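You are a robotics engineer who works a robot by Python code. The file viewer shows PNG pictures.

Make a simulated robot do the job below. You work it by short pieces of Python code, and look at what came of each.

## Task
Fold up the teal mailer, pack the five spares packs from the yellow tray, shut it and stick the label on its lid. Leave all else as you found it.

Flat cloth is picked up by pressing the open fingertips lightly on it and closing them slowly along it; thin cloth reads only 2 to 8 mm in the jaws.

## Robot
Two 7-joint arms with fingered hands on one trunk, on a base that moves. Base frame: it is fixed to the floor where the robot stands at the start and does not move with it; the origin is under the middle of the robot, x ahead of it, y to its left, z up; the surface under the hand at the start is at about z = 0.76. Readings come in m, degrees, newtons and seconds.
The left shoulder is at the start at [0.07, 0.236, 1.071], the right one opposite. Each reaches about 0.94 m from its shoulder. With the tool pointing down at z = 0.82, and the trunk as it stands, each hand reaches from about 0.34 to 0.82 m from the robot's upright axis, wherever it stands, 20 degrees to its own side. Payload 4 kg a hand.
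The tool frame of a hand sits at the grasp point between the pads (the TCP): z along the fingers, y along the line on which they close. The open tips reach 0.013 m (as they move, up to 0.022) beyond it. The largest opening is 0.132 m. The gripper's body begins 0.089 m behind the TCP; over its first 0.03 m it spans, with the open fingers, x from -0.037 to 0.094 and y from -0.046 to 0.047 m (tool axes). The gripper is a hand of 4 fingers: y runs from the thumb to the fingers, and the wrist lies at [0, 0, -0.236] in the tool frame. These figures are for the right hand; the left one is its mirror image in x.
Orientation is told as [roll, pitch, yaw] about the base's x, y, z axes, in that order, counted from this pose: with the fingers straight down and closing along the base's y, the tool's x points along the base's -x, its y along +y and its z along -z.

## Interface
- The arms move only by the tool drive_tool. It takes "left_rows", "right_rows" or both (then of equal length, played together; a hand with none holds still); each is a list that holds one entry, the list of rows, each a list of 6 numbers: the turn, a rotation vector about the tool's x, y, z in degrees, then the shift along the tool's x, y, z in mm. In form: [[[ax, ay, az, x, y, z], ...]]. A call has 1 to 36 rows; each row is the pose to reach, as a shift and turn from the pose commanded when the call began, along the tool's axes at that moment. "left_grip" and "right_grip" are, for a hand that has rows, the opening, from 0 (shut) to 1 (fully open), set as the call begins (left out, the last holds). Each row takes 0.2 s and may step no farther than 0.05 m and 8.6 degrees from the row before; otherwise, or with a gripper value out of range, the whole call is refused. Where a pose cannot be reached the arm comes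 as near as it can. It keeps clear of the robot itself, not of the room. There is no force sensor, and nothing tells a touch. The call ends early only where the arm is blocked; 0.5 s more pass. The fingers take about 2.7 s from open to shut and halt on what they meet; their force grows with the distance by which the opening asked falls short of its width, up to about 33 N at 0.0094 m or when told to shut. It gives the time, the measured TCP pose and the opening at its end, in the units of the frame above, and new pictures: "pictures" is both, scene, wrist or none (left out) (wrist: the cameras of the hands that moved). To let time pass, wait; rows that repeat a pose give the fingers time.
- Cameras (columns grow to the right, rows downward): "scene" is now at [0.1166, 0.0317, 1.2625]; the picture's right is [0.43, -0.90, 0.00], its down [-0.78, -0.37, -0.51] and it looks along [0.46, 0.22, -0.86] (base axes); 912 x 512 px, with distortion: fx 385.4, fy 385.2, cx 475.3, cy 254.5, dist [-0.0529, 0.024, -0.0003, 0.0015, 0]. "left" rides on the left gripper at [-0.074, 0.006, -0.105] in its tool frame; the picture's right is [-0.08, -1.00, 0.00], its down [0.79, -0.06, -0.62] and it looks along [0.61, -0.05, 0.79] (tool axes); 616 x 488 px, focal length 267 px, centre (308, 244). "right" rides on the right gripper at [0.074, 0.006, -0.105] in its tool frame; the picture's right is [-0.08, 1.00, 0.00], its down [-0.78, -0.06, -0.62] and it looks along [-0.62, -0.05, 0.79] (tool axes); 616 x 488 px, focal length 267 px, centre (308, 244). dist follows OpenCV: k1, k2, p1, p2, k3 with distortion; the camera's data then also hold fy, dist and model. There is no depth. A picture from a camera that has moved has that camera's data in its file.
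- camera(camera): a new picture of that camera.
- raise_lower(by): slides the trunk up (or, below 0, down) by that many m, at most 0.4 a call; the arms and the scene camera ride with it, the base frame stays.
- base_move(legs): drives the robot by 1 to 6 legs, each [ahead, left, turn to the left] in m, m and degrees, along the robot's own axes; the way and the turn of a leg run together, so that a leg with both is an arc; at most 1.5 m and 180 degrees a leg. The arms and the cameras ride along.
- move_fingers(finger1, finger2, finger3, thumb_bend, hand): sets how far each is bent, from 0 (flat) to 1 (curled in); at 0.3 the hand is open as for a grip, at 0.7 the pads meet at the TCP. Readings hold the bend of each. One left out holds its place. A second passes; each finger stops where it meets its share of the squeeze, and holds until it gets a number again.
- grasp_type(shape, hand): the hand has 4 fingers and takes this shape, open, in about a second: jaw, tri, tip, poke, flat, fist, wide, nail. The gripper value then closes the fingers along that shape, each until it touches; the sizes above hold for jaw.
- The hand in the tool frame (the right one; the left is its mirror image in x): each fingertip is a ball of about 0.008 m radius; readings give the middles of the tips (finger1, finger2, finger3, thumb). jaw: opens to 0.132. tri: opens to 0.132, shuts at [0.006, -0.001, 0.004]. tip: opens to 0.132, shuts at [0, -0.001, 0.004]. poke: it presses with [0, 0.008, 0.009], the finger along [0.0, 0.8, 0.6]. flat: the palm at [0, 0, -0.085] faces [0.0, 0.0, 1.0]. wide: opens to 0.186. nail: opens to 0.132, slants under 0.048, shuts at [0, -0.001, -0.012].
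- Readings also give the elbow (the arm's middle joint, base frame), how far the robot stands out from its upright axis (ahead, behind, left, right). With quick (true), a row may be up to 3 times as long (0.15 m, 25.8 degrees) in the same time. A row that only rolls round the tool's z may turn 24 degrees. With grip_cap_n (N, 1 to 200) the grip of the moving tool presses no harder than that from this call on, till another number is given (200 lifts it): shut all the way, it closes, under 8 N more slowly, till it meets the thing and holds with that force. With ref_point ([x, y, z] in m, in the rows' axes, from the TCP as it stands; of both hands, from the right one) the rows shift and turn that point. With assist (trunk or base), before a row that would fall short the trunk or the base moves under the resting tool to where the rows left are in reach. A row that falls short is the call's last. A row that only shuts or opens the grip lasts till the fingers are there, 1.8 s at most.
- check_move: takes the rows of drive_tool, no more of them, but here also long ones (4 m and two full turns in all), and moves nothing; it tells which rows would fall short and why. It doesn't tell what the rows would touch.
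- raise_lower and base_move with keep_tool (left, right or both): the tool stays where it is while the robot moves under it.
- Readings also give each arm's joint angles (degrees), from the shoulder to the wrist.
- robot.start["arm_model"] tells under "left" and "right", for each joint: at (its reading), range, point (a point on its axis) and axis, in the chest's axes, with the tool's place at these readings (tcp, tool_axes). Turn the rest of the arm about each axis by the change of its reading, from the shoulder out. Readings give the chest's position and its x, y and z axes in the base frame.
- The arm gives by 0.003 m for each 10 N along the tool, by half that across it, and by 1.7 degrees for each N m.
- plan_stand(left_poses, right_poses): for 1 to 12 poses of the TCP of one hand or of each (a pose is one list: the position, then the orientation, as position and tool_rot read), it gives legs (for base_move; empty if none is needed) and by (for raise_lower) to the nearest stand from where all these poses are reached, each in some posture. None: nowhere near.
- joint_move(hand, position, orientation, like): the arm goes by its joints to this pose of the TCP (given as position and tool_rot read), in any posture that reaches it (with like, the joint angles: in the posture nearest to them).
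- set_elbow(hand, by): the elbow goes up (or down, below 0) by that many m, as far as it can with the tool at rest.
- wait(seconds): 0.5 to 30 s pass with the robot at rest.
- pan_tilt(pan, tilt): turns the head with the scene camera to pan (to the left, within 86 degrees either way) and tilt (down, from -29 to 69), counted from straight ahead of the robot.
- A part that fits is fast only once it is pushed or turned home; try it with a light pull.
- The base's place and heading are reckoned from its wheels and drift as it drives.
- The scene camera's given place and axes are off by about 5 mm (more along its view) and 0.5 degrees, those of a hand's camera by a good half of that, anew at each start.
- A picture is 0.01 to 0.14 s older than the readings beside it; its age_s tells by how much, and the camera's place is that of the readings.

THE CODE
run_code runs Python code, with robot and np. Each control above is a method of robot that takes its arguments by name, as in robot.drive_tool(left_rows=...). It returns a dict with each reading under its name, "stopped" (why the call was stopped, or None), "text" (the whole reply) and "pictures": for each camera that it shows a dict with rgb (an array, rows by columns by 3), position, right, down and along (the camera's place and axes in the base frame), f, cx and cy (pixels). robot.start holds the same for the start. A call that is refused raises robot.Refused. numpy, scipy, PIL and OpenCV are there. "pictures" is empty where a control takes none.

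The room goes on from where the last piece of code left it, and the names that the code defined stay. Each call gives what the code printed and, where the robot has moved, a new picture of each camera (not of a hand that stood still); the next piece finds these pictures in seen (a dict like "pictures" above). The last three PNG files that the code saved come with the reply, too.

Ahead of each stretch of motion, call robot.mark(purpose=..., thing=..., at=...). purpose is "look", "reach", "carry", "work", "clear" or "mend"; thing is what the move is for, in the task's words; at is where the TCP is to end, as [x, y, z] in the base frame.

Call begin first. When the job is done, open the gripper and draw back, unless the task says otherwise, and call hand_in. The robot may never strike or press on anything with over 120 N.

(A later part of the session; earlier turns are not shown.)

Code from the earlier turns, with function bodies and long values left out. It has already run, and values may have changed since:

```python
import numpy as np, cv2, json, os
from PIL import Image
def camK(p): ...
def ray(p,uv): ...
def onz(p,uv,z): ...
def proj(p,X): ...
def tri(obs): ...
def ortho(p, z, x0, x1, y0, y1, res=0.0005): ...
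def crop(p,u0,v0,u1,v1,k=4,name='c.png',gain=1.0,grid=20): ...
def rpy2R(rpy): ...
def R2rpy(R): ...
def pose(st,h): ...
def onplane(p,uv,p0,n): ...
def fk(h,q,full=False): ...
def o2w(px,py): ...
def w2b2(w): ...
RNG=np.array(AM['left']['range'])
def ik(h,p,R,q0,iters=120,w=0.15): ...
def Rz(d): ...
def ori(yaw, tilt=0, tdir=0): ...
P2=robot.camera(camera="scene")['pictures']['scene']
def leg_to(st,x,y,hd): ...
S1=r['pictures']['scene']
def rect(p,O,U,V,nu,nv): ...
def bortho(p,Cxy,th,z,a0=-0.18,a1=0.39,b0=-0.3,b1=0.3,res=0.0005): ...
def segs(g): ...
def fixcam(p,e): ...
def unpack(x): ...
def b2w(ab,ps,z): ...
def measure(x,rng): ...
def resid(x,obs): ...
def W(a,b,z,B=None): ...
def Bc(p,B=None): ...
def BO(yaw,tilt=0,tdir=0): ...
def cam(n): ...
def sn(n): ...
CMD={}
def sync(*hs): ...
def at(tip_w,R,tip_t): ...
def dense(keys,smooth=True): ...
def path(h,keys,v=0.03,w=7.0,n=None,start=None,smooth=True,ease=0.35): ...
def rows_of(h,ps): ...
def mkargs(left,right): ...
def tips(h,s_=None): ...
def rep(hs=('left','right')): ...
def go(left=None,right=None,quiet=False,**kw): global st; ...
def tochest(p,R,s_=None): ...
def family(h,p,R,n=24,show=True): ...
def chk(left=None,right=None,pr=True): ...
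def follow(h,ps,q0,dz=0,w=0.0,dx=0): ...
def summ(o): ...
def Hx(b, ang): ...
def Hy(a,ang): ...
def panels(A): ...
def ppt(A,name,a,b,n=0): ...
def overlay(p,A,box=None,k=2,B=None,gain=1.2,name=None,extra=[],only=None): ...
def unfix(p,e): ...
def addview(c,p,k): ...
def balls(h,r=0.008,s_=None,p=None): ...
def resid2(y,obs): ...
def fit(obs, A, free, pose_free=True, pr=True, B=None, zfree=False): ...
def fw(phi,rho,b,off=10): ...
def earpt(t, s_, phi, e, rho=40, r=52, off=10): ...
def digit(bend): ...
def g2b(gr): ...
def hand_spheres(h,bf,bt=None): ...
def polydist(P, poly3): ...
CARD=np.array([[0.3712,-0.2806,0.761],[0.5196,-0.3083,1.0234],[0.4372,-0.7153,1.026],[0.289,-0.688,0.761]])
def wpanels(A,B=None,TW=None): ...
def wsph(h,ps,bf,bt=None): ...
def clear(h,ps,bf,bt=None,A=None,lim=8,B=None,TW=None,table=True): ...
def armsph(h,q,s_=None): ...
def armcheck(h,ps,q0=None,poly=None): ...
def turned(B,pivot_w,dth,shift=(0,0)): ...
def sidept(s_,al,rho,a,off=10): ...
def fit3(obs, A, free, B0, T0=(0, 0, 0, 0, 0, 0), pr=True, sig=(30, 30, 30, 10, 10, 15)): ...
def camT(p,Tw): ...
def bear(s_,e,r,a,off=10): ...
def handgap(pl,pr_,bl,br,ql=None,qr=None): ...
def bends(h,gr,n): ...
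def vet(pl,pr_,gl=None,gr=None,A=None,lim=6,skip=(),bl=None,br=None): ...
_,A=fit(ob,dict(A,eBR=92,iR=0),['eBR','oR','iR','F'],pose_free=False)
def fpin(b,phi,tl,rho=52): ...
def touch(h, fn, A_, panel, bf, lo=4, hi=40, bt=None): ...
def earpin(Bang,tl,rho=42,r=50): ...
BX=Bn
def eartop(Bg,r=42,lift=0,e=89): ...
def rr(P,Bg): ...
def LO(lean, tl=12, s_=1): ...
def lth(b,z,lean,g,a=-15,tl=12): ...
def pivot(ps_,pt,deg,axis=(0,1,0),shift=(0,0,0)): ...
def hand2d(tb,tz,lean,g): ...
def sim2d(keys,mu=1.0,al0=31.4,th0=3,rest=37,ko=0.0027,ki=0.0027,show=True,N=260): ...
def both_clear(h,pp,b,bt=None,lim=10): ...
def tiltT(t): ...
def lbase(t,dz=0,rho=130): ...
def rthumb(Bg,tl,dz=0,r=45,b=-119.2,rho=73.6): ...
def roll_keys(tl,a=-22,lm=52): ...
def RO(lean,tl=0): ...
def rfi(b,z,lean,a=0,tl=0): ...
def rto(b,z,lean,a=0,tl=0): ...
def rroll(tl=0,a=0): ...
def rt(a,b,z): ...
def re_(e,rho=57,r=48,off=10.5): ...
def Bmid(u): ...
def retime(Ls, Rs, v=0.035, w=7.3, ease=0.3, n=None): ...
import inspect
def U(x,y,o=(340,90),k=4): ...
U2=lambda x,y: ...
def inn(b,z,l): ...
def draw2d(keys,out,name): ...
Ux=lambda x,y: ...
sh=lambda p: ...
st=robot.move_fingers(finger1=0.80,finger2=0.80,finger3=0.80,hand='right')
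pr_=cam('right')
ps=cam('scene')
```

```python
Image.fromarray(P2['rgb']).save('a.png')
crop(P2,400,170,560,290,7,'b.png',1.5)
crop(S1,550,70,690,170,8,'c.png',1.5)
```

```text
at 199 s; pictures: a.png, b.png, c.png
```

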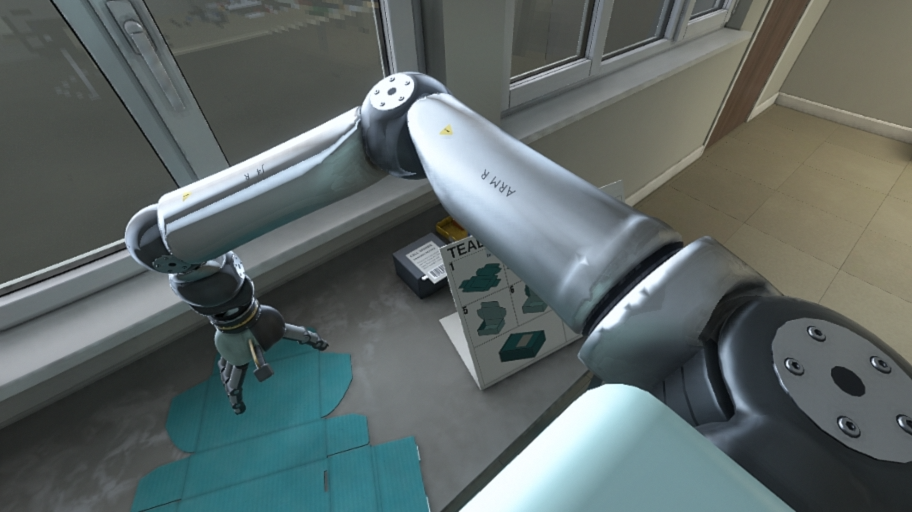

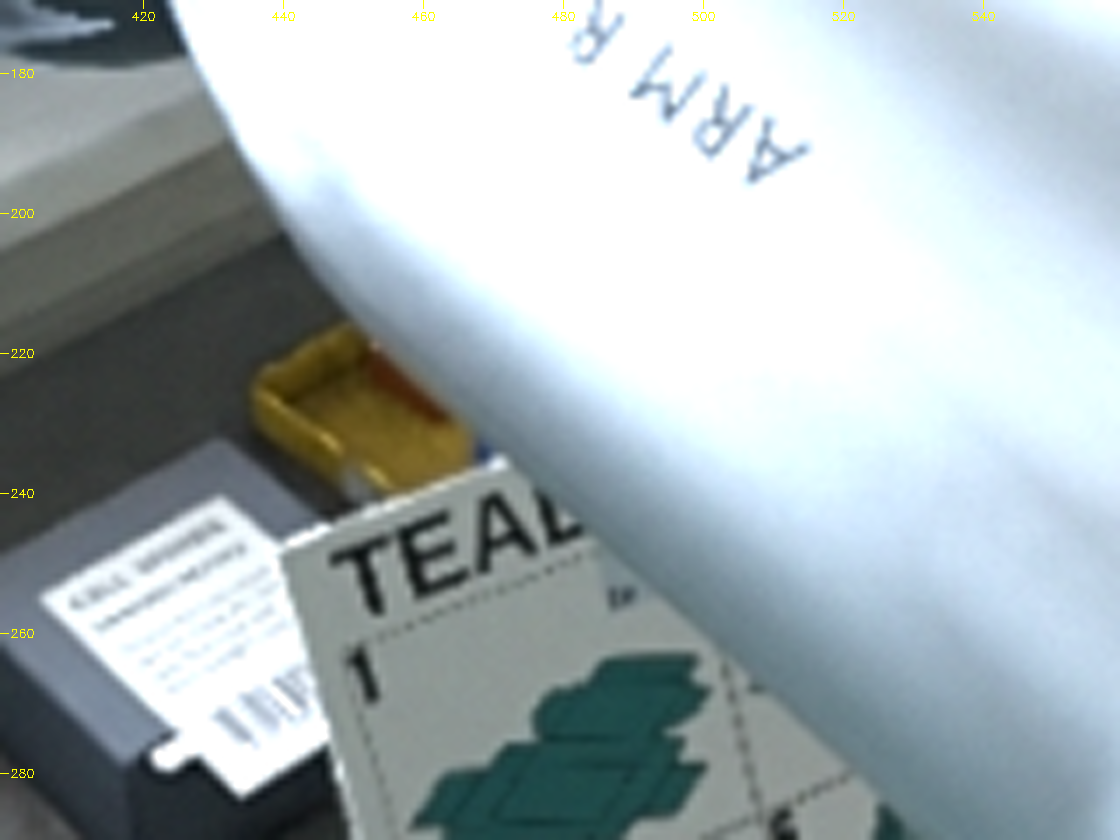

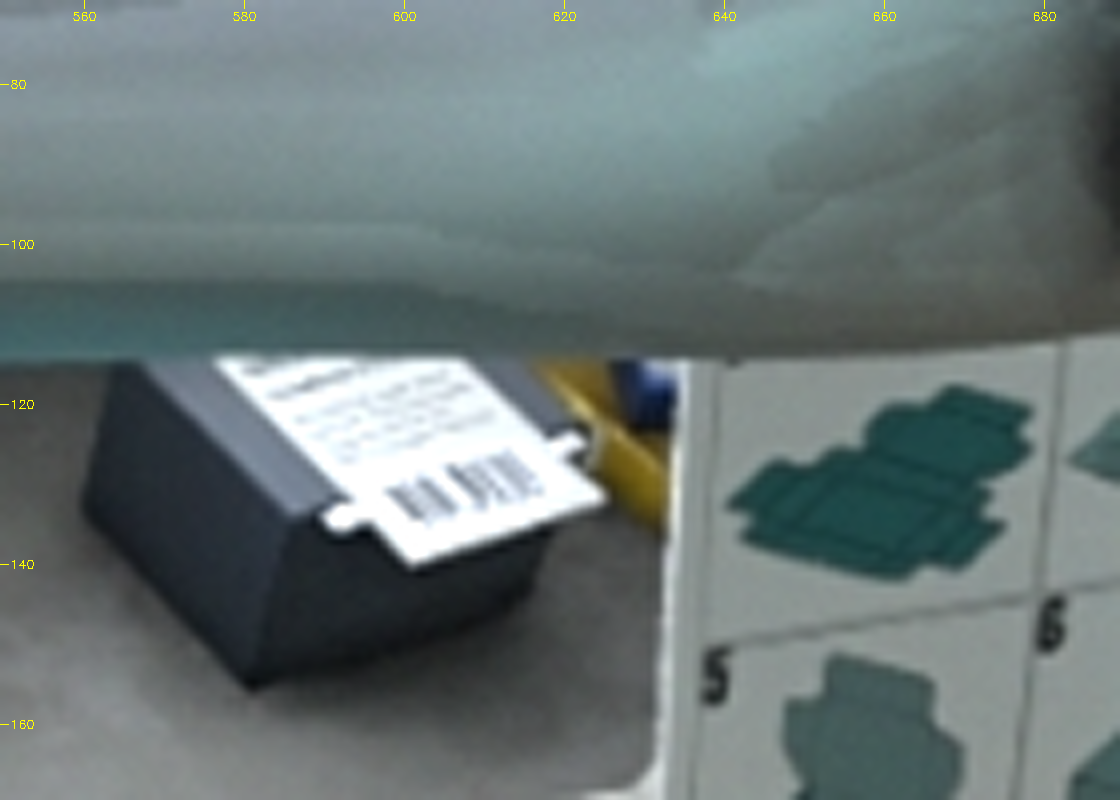

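```python
def T2(*ob):
    Am=np.zeros((3,3));b=np.zeros(3);L=[]
    for p,uv in ob:
        d=ray(p,*uv) if len(inspect.signature(ray).parameters)>2 else ray(p,uv); d=np.array(d).ravel()[-3:]; d=d/np.linalg.norm(d); M=np.eye(3)-np.outer(d,d); Am+=M; b+=M@p['position']
    X=np.linalg.solve(Am,b); return X,[np.round(proj(p,X)[0]-uv,1).tolist() for p,uv in ob]
```

```text
at 199 s; pictures: none, as the robot has not moved
```

```python
Ua=lambda x,y:U(x,y,(400,170),7); Ub=lambda x,y:U(x,y,(550,70),8)
print('label near-left',tri([(P2,Ua(243,797)),(S1,Ub(412,568))]))
print('rod left',tri([(P2,Ua(160,760)),(S1,Ub(332,520))]))
print('block top near-left',tri([(P2,Ua(122,760)),(S1,Ub(290,516))]))
for n,uv in (('label near-right',Ub(606,498)),('rod right',Ub(580,442))): print(n,np.round(onz(S1,uv,0.82),3))
for n,uv in (('label far-left',Ua(42,595)),('label far-right',Ua(222,495)),('block far-right',Ua(218,437))): print(n,np.round(onz(P2,uv,0.82),3))
for n,uv in (('tray far-left',Ua(250,385)),('tray far side',Ua(345,322)),('tray left side',Ua(385,492))): print(n,np.round(onz(P2,uv,0.785),3))
for n,uv in (('tray left side',Ub(545,365)),('tray left side',Ub(665,470))): print(n,np.round(onz(S1,uv,0.785),3))
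print('tray far right', np.round(onz(ps,(662,80),0.785),3), 'table far right',np.round(onz(ps,(652,70),0.761),3))
crop(ps,560,50,720,130,8,'a.png',1.8)
crop(pr_,0,330,160,488,6,'b.png',2.0)
```

```text
label near-left (array([ 0.5981, -0.3396,  0.8337]), [array([0.3, 0.2]), array([-0.2, -0.3])])
rod left (array([ 0.6257, -0.3272,  0.8363]), [array([0.3, 0.2]), array([-0.2, -0.2])])
block top near-left (array([ 0.6366, -0.3195,  0.8325]), [array([0.2, 0.2]), array([-0.1, -0.2])])
label near-right [ 0.614 -0.434  0.82 ]
rod right [ 0.642 -0.444  0.82 ]
label far-left [ 0.728 -0.346  0.82 ]
label far-right [ 0.73  -0.423  0.82 ]
block far-right [ 0.756 -0.44   0.82 ]
tray far-left [ 0.807 -0.488  0.785]
tray far side [ 0.814 -0.541  0.785]
tray left side [ 0.724 -0.491  0.785]
tray left side [ 0.719 -0.499  0.785]
tray left side [ 0.652 -0.501  0.785]
tray far right [ 0.8   -0.736  0.785] table far right [ 0.889 -0.781  0.761]
at 199 s; pictures: a.png, b.png
```

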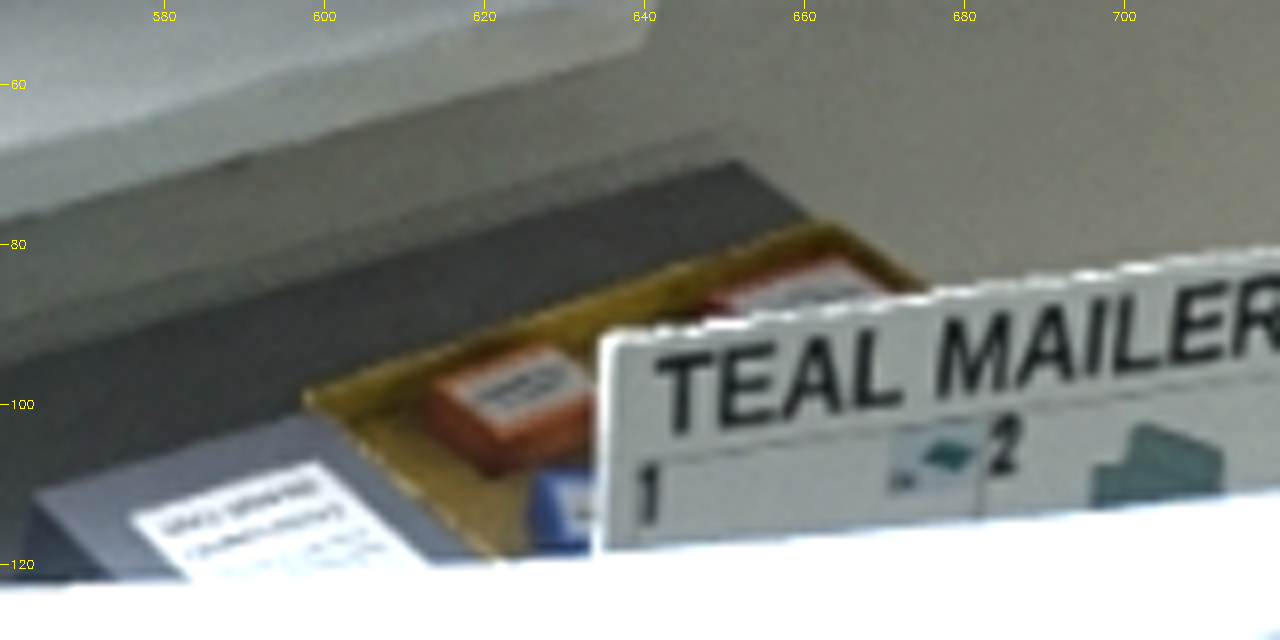

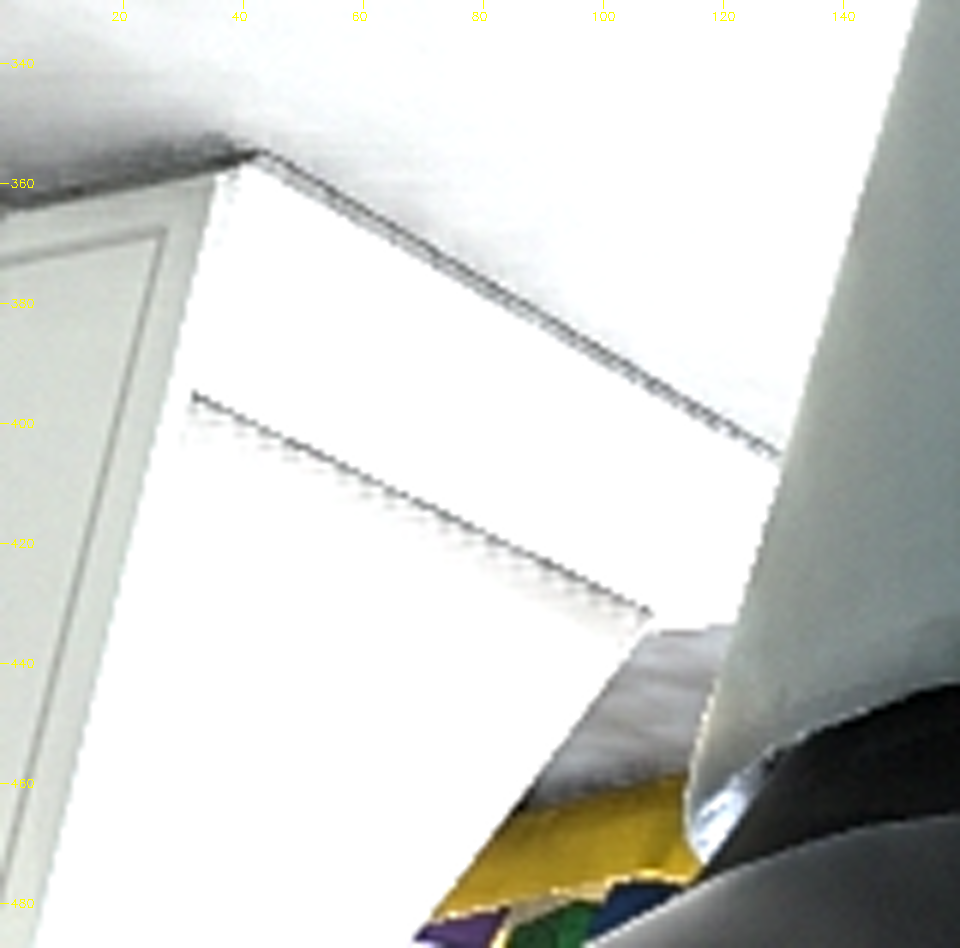

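```python
def fake(x,y,hd,z):
    s_=dict(st); s_['chest position']=[x+0.003*np.cos(np.radians(hd)),y,z]; s_['chest axes']=Rz(hd).T.tolist(); s_['robot x, y, heading']=[x,y,hd]; return s_
def ikS(h,p,R,s_,q0,iters=40,w=0.02):
    pc,Rc=tochest(p,R,s_); return ik(h,pc-np.array([0.0016,0.003,-0.002]),Rc,q0,iters=iters,w=w)
def cardgap(h,q,s_):
    P,r=armsph(h,q,s_); return (polydist(P,CARD)-r).min()*1000
def marg(q): return np.minimum(q-RNG[:,0],RNG[:,1]-q).min()
qR0=st['right_joint angles']
import itertools
for stand in [(0.03,-0.28,27,1.27),(0.05,-0.30,15,1.27),(0.05,-0.30,15,1.2),(0.05,-0.33,25,1.22),(0.07,-0.33,25,1.27)]:
    s_=fake(*stand); print(stand)
    for (x,y),yaw in itertools.product(((0.60,-0.55),(0.60,-0.68),(0.77,-0.55),(0.77,-0.68)),(0,90)):
        q,e,pts=ikS('right',np.array([x,y,0.775]),ori(yaw),s_,qR0)
        print('   ',x,y,yaw,'err %.3f'%e,'marg',round(marg(q)),'card',round(cardgap('right',q,s_)),np.round(q))
```

```text
(0.03, -0.28, 27, 1.27)
    0.6 -0.55 0 err 0.000 marg 27 card 79 [  85.   79. -119.  100.  -57.   -6.   46.]
    0.6 -0.55 90 err 0.000 marg 16 card 79 [  95.   78. -131.  100.  -54.   -5.  -43.]
    0.6 -0.68 0 err 0.000 marg 26 card 101 [  86.   90. -121.   90.  -55.    0.   27.]
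    0.6 -0.68 90 err 0.000 marg 17 card 101 [  95.   90. -130.   90.  -55.    0.  -63.]
    0.77 -0.55 0 err 0.000 marg 27 card 147 [  82.   54. -120.   53.  -57.   17.   32.]
    0.77 -0.55 90 err 0.000 marg 12 card 160 [  89.   52. -135.   56.  -49.   23.  -50.]
    0.77 -0.68 0 err 0.000 marg 22 card 128 [  78.   56. -125.   36.  -54.   30.   19.]
    0.77 -0.68 90 err 0.000 marg 9 card 143 [  83.   57. -138.   41.  -46.   34.  -63.]
(0.05, -0.3, 15, 1.27)
    0.6 -0.55 0 err 0.000 marg 25 card 79 [  85.   60. -118.   97.  -59.   -6.   51.]
    0.6 -0.55 90 err 0.000 marg 16 card 79 [  94.   56. -131.   98.  -52.   -3.  -35.]
    0.6 -0.68 0 err 0.000 marg 27 card 103 [  86.   72. -120.   90.  -57.   -1.   33.]
    0.6 -0.68 90 err 0.000 marg 14 card 105 [  96.   70. -133.   91.  -52.    1.  -54.]
    0.77 -0.55 0 err 0.000 marg 25 card 134 [  82.   34. -121.   44.  -59.   19.   33.]
    0.77 -0.55 90 err 0.000 marg 10 card 152 [  88.   32. -137.   50.  -48.   27.  -46.]
    0.77 -0.68 0 err 0.000 marg 20 card 119 [  79.   38. -127.   31.  -56.   31.   20.]
    0.77 -0.68 90 err 0.000 marg 7 card 138 [  84.   39. -140.   39.  -46.   35.  -58.]
(0.05, -0.3, 15, 1.2)
    0.6 -0.55 0 err 0.000 marg 16 card 79 [  94.   63. -117.  104.  -68.   -3.   54.]
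    0.6 -0.55 90 err 0.000 marg 18 card 79 [ 103.   61. -129.  105.  -62.   -0.  -33.]
    0.6 -0.68 0 err 0.000 marg 16 card 82 [  96.   77. -118.   96.  -68.   -1.   34.]
    0.6 -0.68 90 err 0.000 marg 16 card 88 [ 106.   75. -131.   97.  -65.    1.  -55.]
    0.77 -0.55 0 err 0.000 marg 18 card 110 [  91.   38. -120.   54.  -66.   17.   34.]
    0.77 -0.55 90 err 0.000 marg 11 card 129 [  97.   36. -136.   58.  -56.   25.  -47.]
    0.77 -0.68 0 err 0.000 marg 19 card 101 [  90.   44. -124.   43.  -65.   25.   19.]
    0.77 -0.68 90 err 0.000 marg 8 card 119 [  95.   43. -139.   48.  -55.   32.  -62.]
(0.05, -0.33, 25, 1.22)
    0.6 -0.55 0 err 0.000 marg 18 card 79 [  91.   75. -117.  109.  -66.   -8.   57.]
    0.6 -0.55 90 err 0.000 marg 18 card 79 [ 101.   74. -129.  110.  -62.   -6.  -32.]
    0.6 -0.68 0 err 0.000 marg 18 card 92 [  93.   91. -117.  102.  -66.   -5.   36.]
    0.6 -0.68 90 err 0.000 marg 18 card 92 [ 103.   91. -127.  102.  -66.   -5.  -54.]
    0.77 -0.55 0 err 0.000 marg 20 card 126 [  90.   54. -119.   66.  -64.   11.   40.]
    0.77 -0.55 90 err 0.000 marg 14 card 145 [  97.   51. -133.   68.  -56.   17.  -44.]
    0.77 -0.68 0 err 0.000 marg 21 card 124 [  90.   62. -121.   57.  -63.   16.   24.]
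    0.77 -0.68 90 err 0.000 marg 12 card 137 [  96.   60. -135.   60.  -56.   21.  -60.]
(0.07, -0.33, 25, 1.27)
    0.6 -0.55 0 err 0.000 marg 26 card 79 [  84.   74. -118.  108.  -58.  -12.   57.]
    0.6 -0.55 90 err 0.000 marg 17 card 79 [  93.   72. -130.  109.  -54.  -10.  -32.]
    0.6 -0.68 0 err 0.000 marg 27 card 105 [  85.   89. -120.  102.  -56.   -7.   36.]
    0.6 -0.68 90 err 0.000 marg 16 card 105 [  95.   89. -131.  102.  -56.   -7.  -54.]
    0.77 -0.55 0 err 0.000 marg 26 card 160 [  84.   54. -118.   67.  -58.    9.   42.]
    0.77 -0.55 90 err 0.000 marg 14 card 178 [  91.   51. -133.   69.  -50.   14.  -42.]
    0.77 -0.68 0 err 0.000 marg 26 card 158 [  83.   63. -121.   59.  -56.   15.   27.]
    0.77 -0.68 90 err 0.000 marg 12 card 172 [  90.   61. -135.   62.  -49.   19.  -57.]
at 199 s; pictures: none, as the robot has not moved
```

```python
pc=pose(st,'right')[0]+np.array([0,0,-0.005])
c0=CMD['right']
rP=[pivot(c0,pc,-d,(1,0,0),(0,0,-z)) for d,z in ((2,1.5),(4,3.5),(5,5.5),(5,6.5))]
robot.mark(purpose='work',thing='right inner wall of the teal mailer (press its tabs into the slots)',at=[float(x) for x in rP[-1][0]])
go(None,rP); rep(['left'])
pr_=cam('right'); ps=cam('scene')
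crop(pr_,150,0,500,488,2,'b.png',2.0,50); crop(ps,380,230,560,330,6,'a.png',2.0)
```

```text
t 200.3 stopped None trunk 1.2701
right tcp(box) [  -7.5 -117.8   31.5] err mm [ 1.9 -2.1  2.4] deg [-0.1  0.2 -0.2] w 0.016 bend [0.67, 0.67, 0.67, 0.7]
   tips [[-30.3, -105.4, 25.1], [-7.4, -104.9, 24.1], [16.0, -105.1, 24.1], [-7.6, -125.7, 29.4]] q [86.5, 12.4, -115.5, 80.9, -68.3, -1.2, 70.4]
t 200.3 stopped None trunk 1.2701
left tcp(box) [-20.7 120.2  32.8] err mm [ 1.5 -0.6 -0.4] deg [ 0.1 -0.1  0.2] w 0.0192 bend [0.68, 0.69, 0.71, 0.69]
   tips [[3.7, 129.5, 29.2], [-19.4, 129.2, 27.4], [-42.6, 130.2, 26.1], [-22.0, 106.5, 27.3]] q [93.5, 23.4, -125.9, 96.1, -56.4, -5.5, -115.4]
at 200 s; pictures: scene, right, b.png, a.png
```

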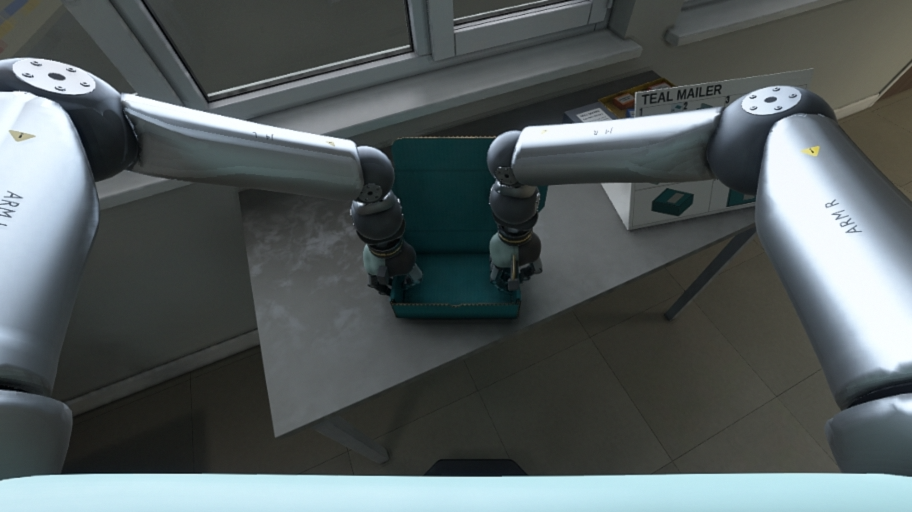

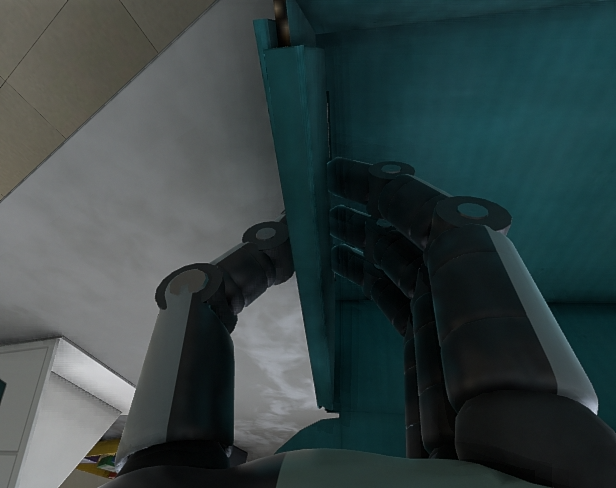

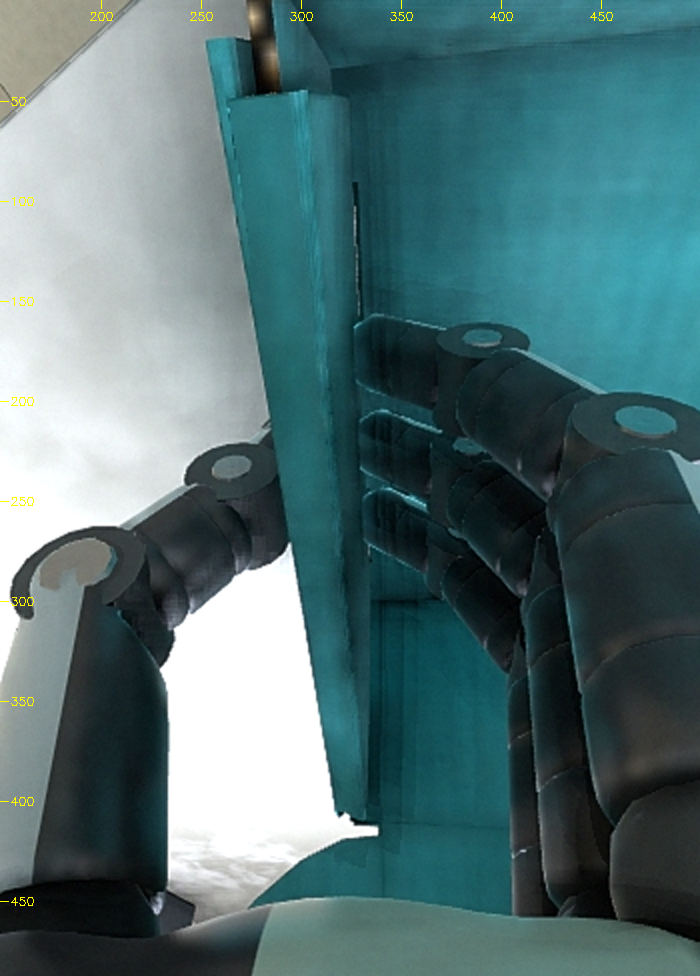

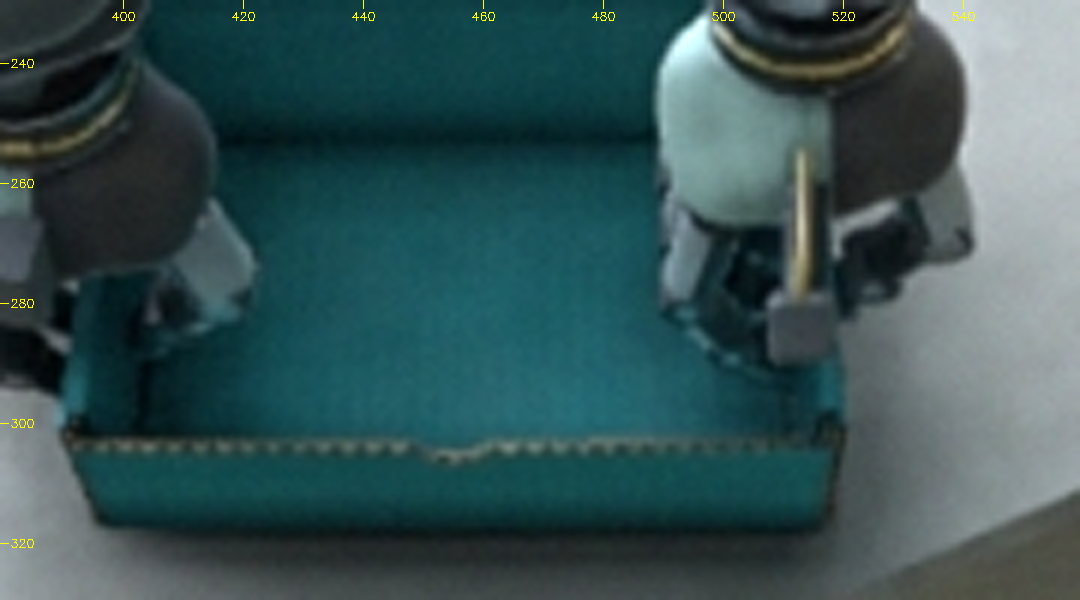

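```python
up=lambda p,z:(p[0]+np.array([0,0,z/1000]),p[1])
zs=[1,5,12,18,20]
lL=[up(CMD['left'],z) for z in zs]; rL=[up(CMD['right'],z+min(4,2+i)) for i,z in enumerate(zs)]
STAND=(0.05,-0.31,32)
leg=leg_to(st,*STAND); print(leg)
# where the hands, box and right arm go while the base drives
x0,y0,h0=st['robot x, y, heading']
for u in np.linspace(0,1,6):
    d=np.radians(leg[2]*u); V=np.eye(2)*u if u==0 else np.array([[np.sin(d),-(1-np.cos(d))],[1-np.cos(d),np.sin(d)]])/d*u
    xy=np.array([x0,y0])+Rz(h0)[:2,:2]@V@np.array(leg[:2]); hd=h0+leg[2]*u
    c=xy+Rz(hd-h0)[:2,:2]@(BX['c']-[x0,y0]); s_=fake(xy[0],xy[1],hd,1.27)
    print(np.round(xy,3),round(hd),'box',np.round(c,3),'arm-card',round(cardgap('right',st['right_joint angles'],s_)))
tgtL=np.r_[np.array(STAND[:2])+Rz(STAND[2]-h0)[:2,:2]@(CMD['left'][0][:2]-[x0,y0]),0.795]
robot.mark(purpose='carry',thing='teal mailer (to within reach of the yellow tray)',at=[float(x) for x in tgtL])
go(lL,rL)
ps=cam('scene'); overlay(ps,dict(A,oR=90,iR=180,eFR=90,eBR=90),(360,120,660,350),4,B=dict(BX,z=0.783),name='a.png',gain=1.4)
```

```text
[0.12323705068667722, -0.6708119391062554, 56.2]
[-0.112  0.325] -24 box [0.395 0.134] arm-card 333
[-0.131  0.19 ] -13 box [0.403 0.102] arm-card 289
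[-0.124  0.054] -2 box [0.417 0.072] arm-card 245
[-0.09  -0.078] 10 box [0.437 0.045] arm-card 187
[-0.032 -0.201] 21 box [0.461 0.022] arm-card 145
[ 0.05 -0.31] 32 box [0.49  0.005] arm-card 135
t 201.6 stopped None trunk 1.2697
left tcp(box) [-20.2 121.1  49.8] err mm [ 2.1  0.3 -3.4] deg [0.  0.1 0.2] w 0.0192 bend [0.67, 0.69, 0.71, 0.69]
   tips [[4.2, 130.4, 46.1], [-18.9, 130.1, 44.4], [-42.1, 131.1, 43.2], [-21.6, 107.0, 45.6]] q [95.5, 24.1, -125.0, 98.0, -58.0, -4.4, -114.5]
right tcp(box) [  -6.5 -117.2   52.3] err mm [ 2.8 -1.6 -0.8] deg [-0.2  0.2 -0.1] w 0.016 bend [0.67, 0.67, 0.67, 0.7]
   tips [[-29.3, -104.9, 45.8], [-6.4, -104.4, 44.9], [17.0, -104.5, 44.8], [-6.6, -125.2, 50.2]] q [88.4, 13.3, -114.1, 83.3, -70.4, -0.5, 71.4]
at 202 s; pictures: scene, right, left, a.png
```

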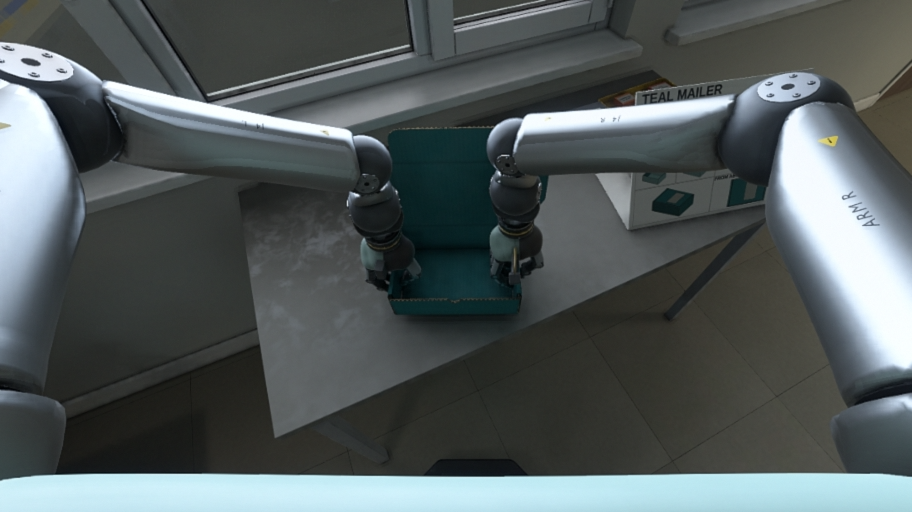

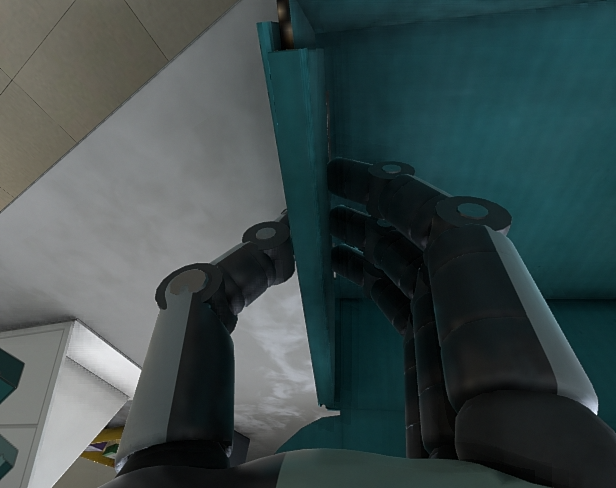

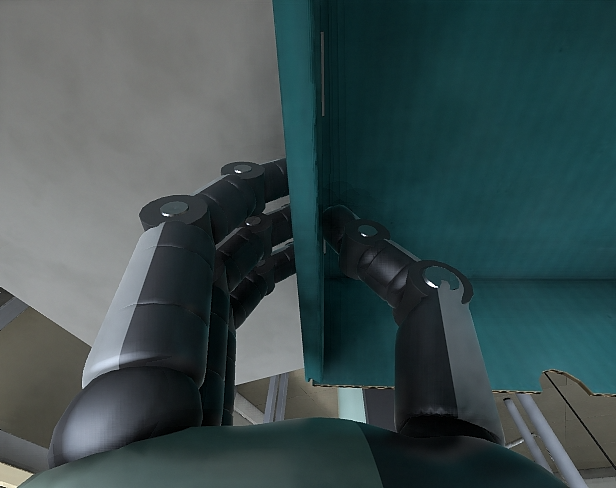

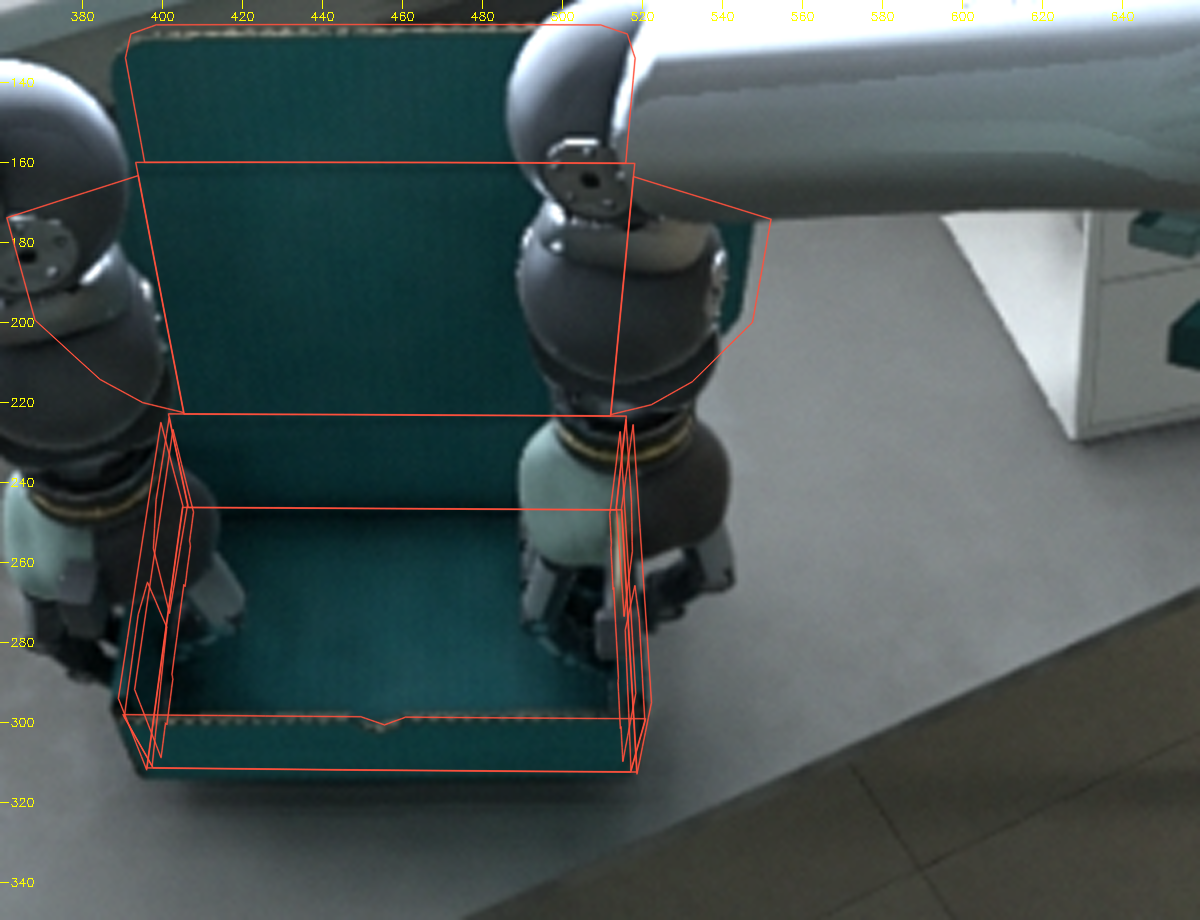

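```python
def ride(s0,s1):
    x0,y0,h0=s0['robot x, y, heading']; x1,y1,h1=s1['robot x, y, heading']; Rr=Rz(h1-h0)
    return lambda p:Rr@(p-[x0,y0,0])+[x1,y1,0],Rr,h1-h0
s0=st; st=robot.base_move(legs=[leg]); print(st['stopped'],st['robot x, y, heading'],st['chest position'])
f_,Rr,dh=ride(s0,st)
for h in ('left','right'): CMD[h]=(f_(CMD[h][0]),Rr@CMD[h][1])
BX['c']=f_(np.r_[BX['c'],0])[:2]; BX['th']+=dh; print(BX)
rep()
ps=cam('scene'); pr_=cam('right'); pl_=cam('left')
overlay(ps,dict(A,oR=90,iR=180,eFR=90,eBR=90),None,2,B=dict(BX,z=0.781),name='a.png',gain=1.3,extra=[list(CARD)+[CARD[0]],[(0.248,y,0.761) for y in np.linspace(-0.7,0.5,20)]])
```

```text
None [0.0686, -0.3026, 34.6] [0.0743, -0.298, 1.2689]
{'c': array([0.4937, 0.0321]), 'th': 34.0, 'z': np.float64(0.763000004596509)}
t 205.5 stopped None trunk 1.2689
left tcp(box) [-18.6 118.3  50.4] err mm [ 3.7 -2.5 -2.8] deg [0.1 0.1 0.2] w 0.0192 bend [0.67, 0.69, 0.71, 0.69]
   tips [[5.8, 127.7, 46.7], [-17.3, 127.3, 45.0], [-40.5, 128.3, 43.8], [-20.0, 104.2, 46.1]] q [95.5, 24.1, -125.0, 98.0, -58.1, -4.5, -114.4]
right tcp(box) [  -2.9 -119.9   52.5] err mm [ 6.5 -4.2 -0.6] deg [-0.1  0.3 -0.1] w 0.016 bend [0.67, 0.67, 0.67, 0.7]
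   tips [[-26.2, -108.1, 46.3], [-2.8, -107.0, 45.1], [20.6, -107.1, 45.0], [-3.0, -127.8, 50.4]] q [88.4, 13.3, -114.1, 83.2, -70.4, -0.4, 71.3]
at 206 s; pictures: scene, right, left, a.png
```

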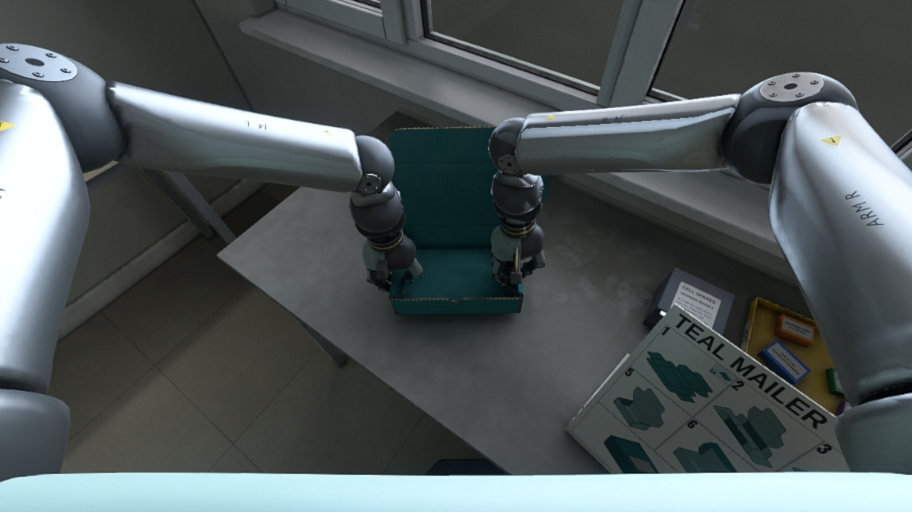

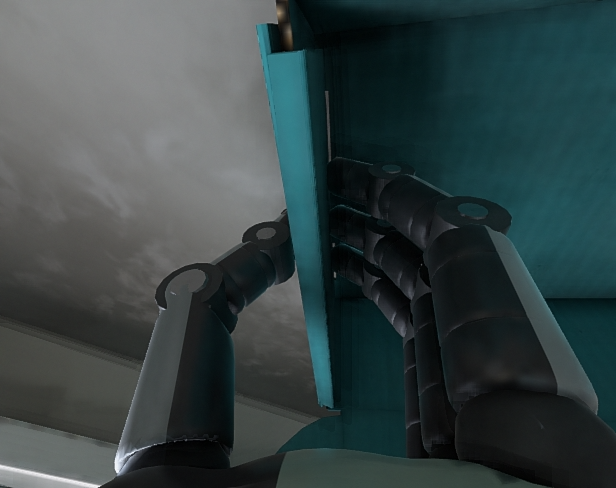

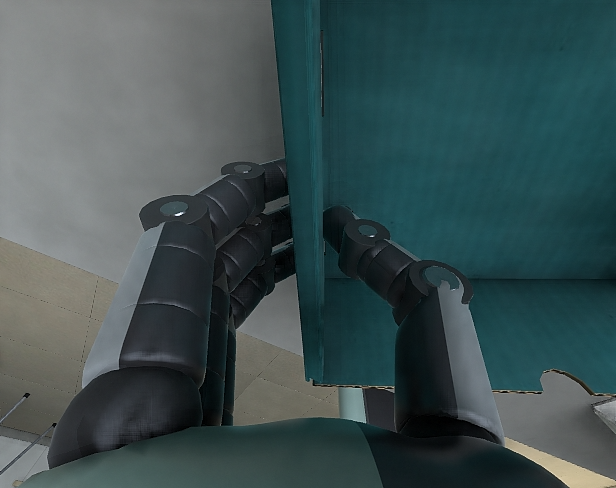

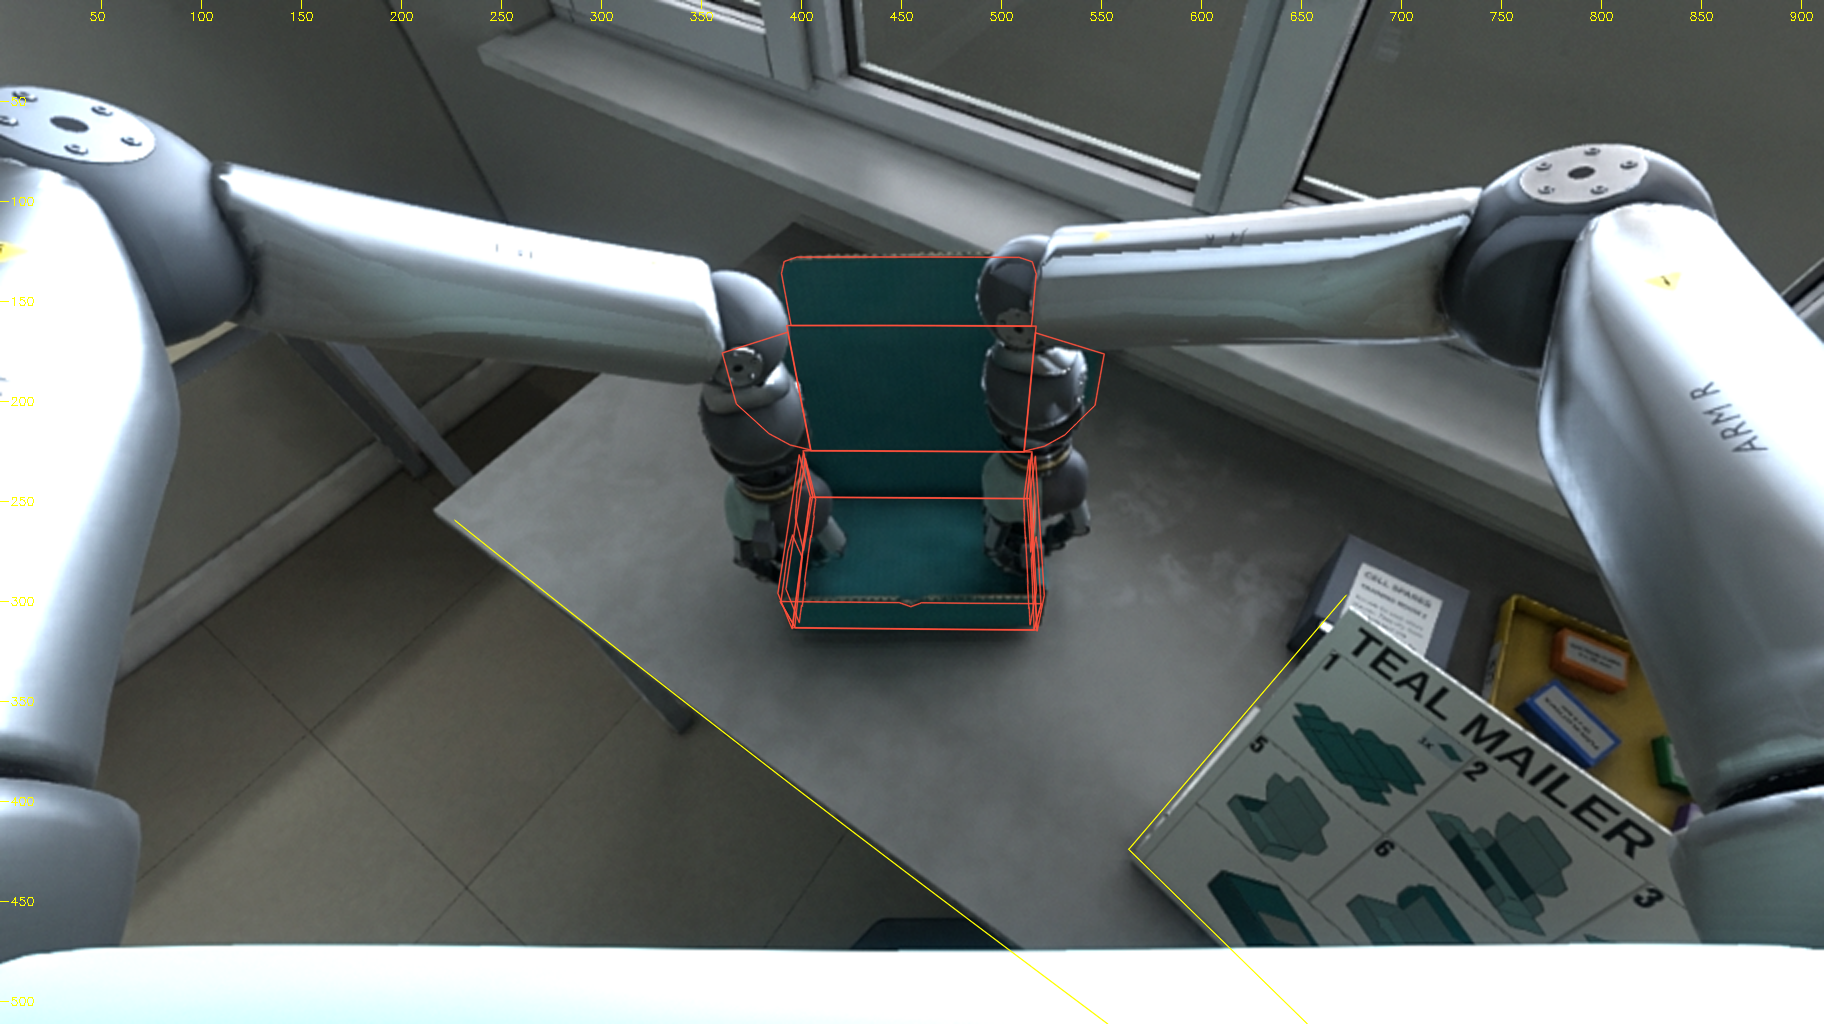

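```python
dn=[6,14,18.5,20]
lD=[up(CMD['left'],-z) for z in dn]; rD=[up(CMD['right'],-z) for z in dn]
robot.mark(purpose='carry',thing='teal mailer (set it down)',at=[float(x) for x in rD[-1][0]])
go(lD,rD)
ps=cam('scene')
crop(ps,630,250,900,480,5,'a.png',1.6)
crop(ps,360,120,560,330,5,'b.png',1.6)
```

```text
t 206.6 stopped None trunk 1.2695
left tcp(box) [-18.3 118.2  33.3] err mm [ 4.  -2.6  0.1] deg [0.  0.1 0.3] w 0.0191 bend [0.68, 0.69, 0.71, 0.69]
   tips [[6.1, 127.6, 29.6], [-17.0, 127.2, 27.9], [-40.2, 128.2, 26.7], [-19.7, 104.1, 29.1]] q [93.3, 23.5, -125.6, 96.1, -56.6, -5.5, -115.3]
right tcp(box) [  -4.  -120.6   32.2] err mm [ 5.4 -4.9 -0.9] deg [-0.  -0.  -0.2] w 0.016 bend [0.67, 0.67, 0.67, 0.7]
   tips [[-26.8, -107.9, 26.0], [-3.8, -107.7, 24.8], [19.6, -107.9, 24.9], [-4.1, -128.5, 30.1]] q [86.4, 12.7, -114.9, 81.2, -68.7, -1.5, 70.1]
at 207 s; pictures: scene, right, left, a.png, b.png
```

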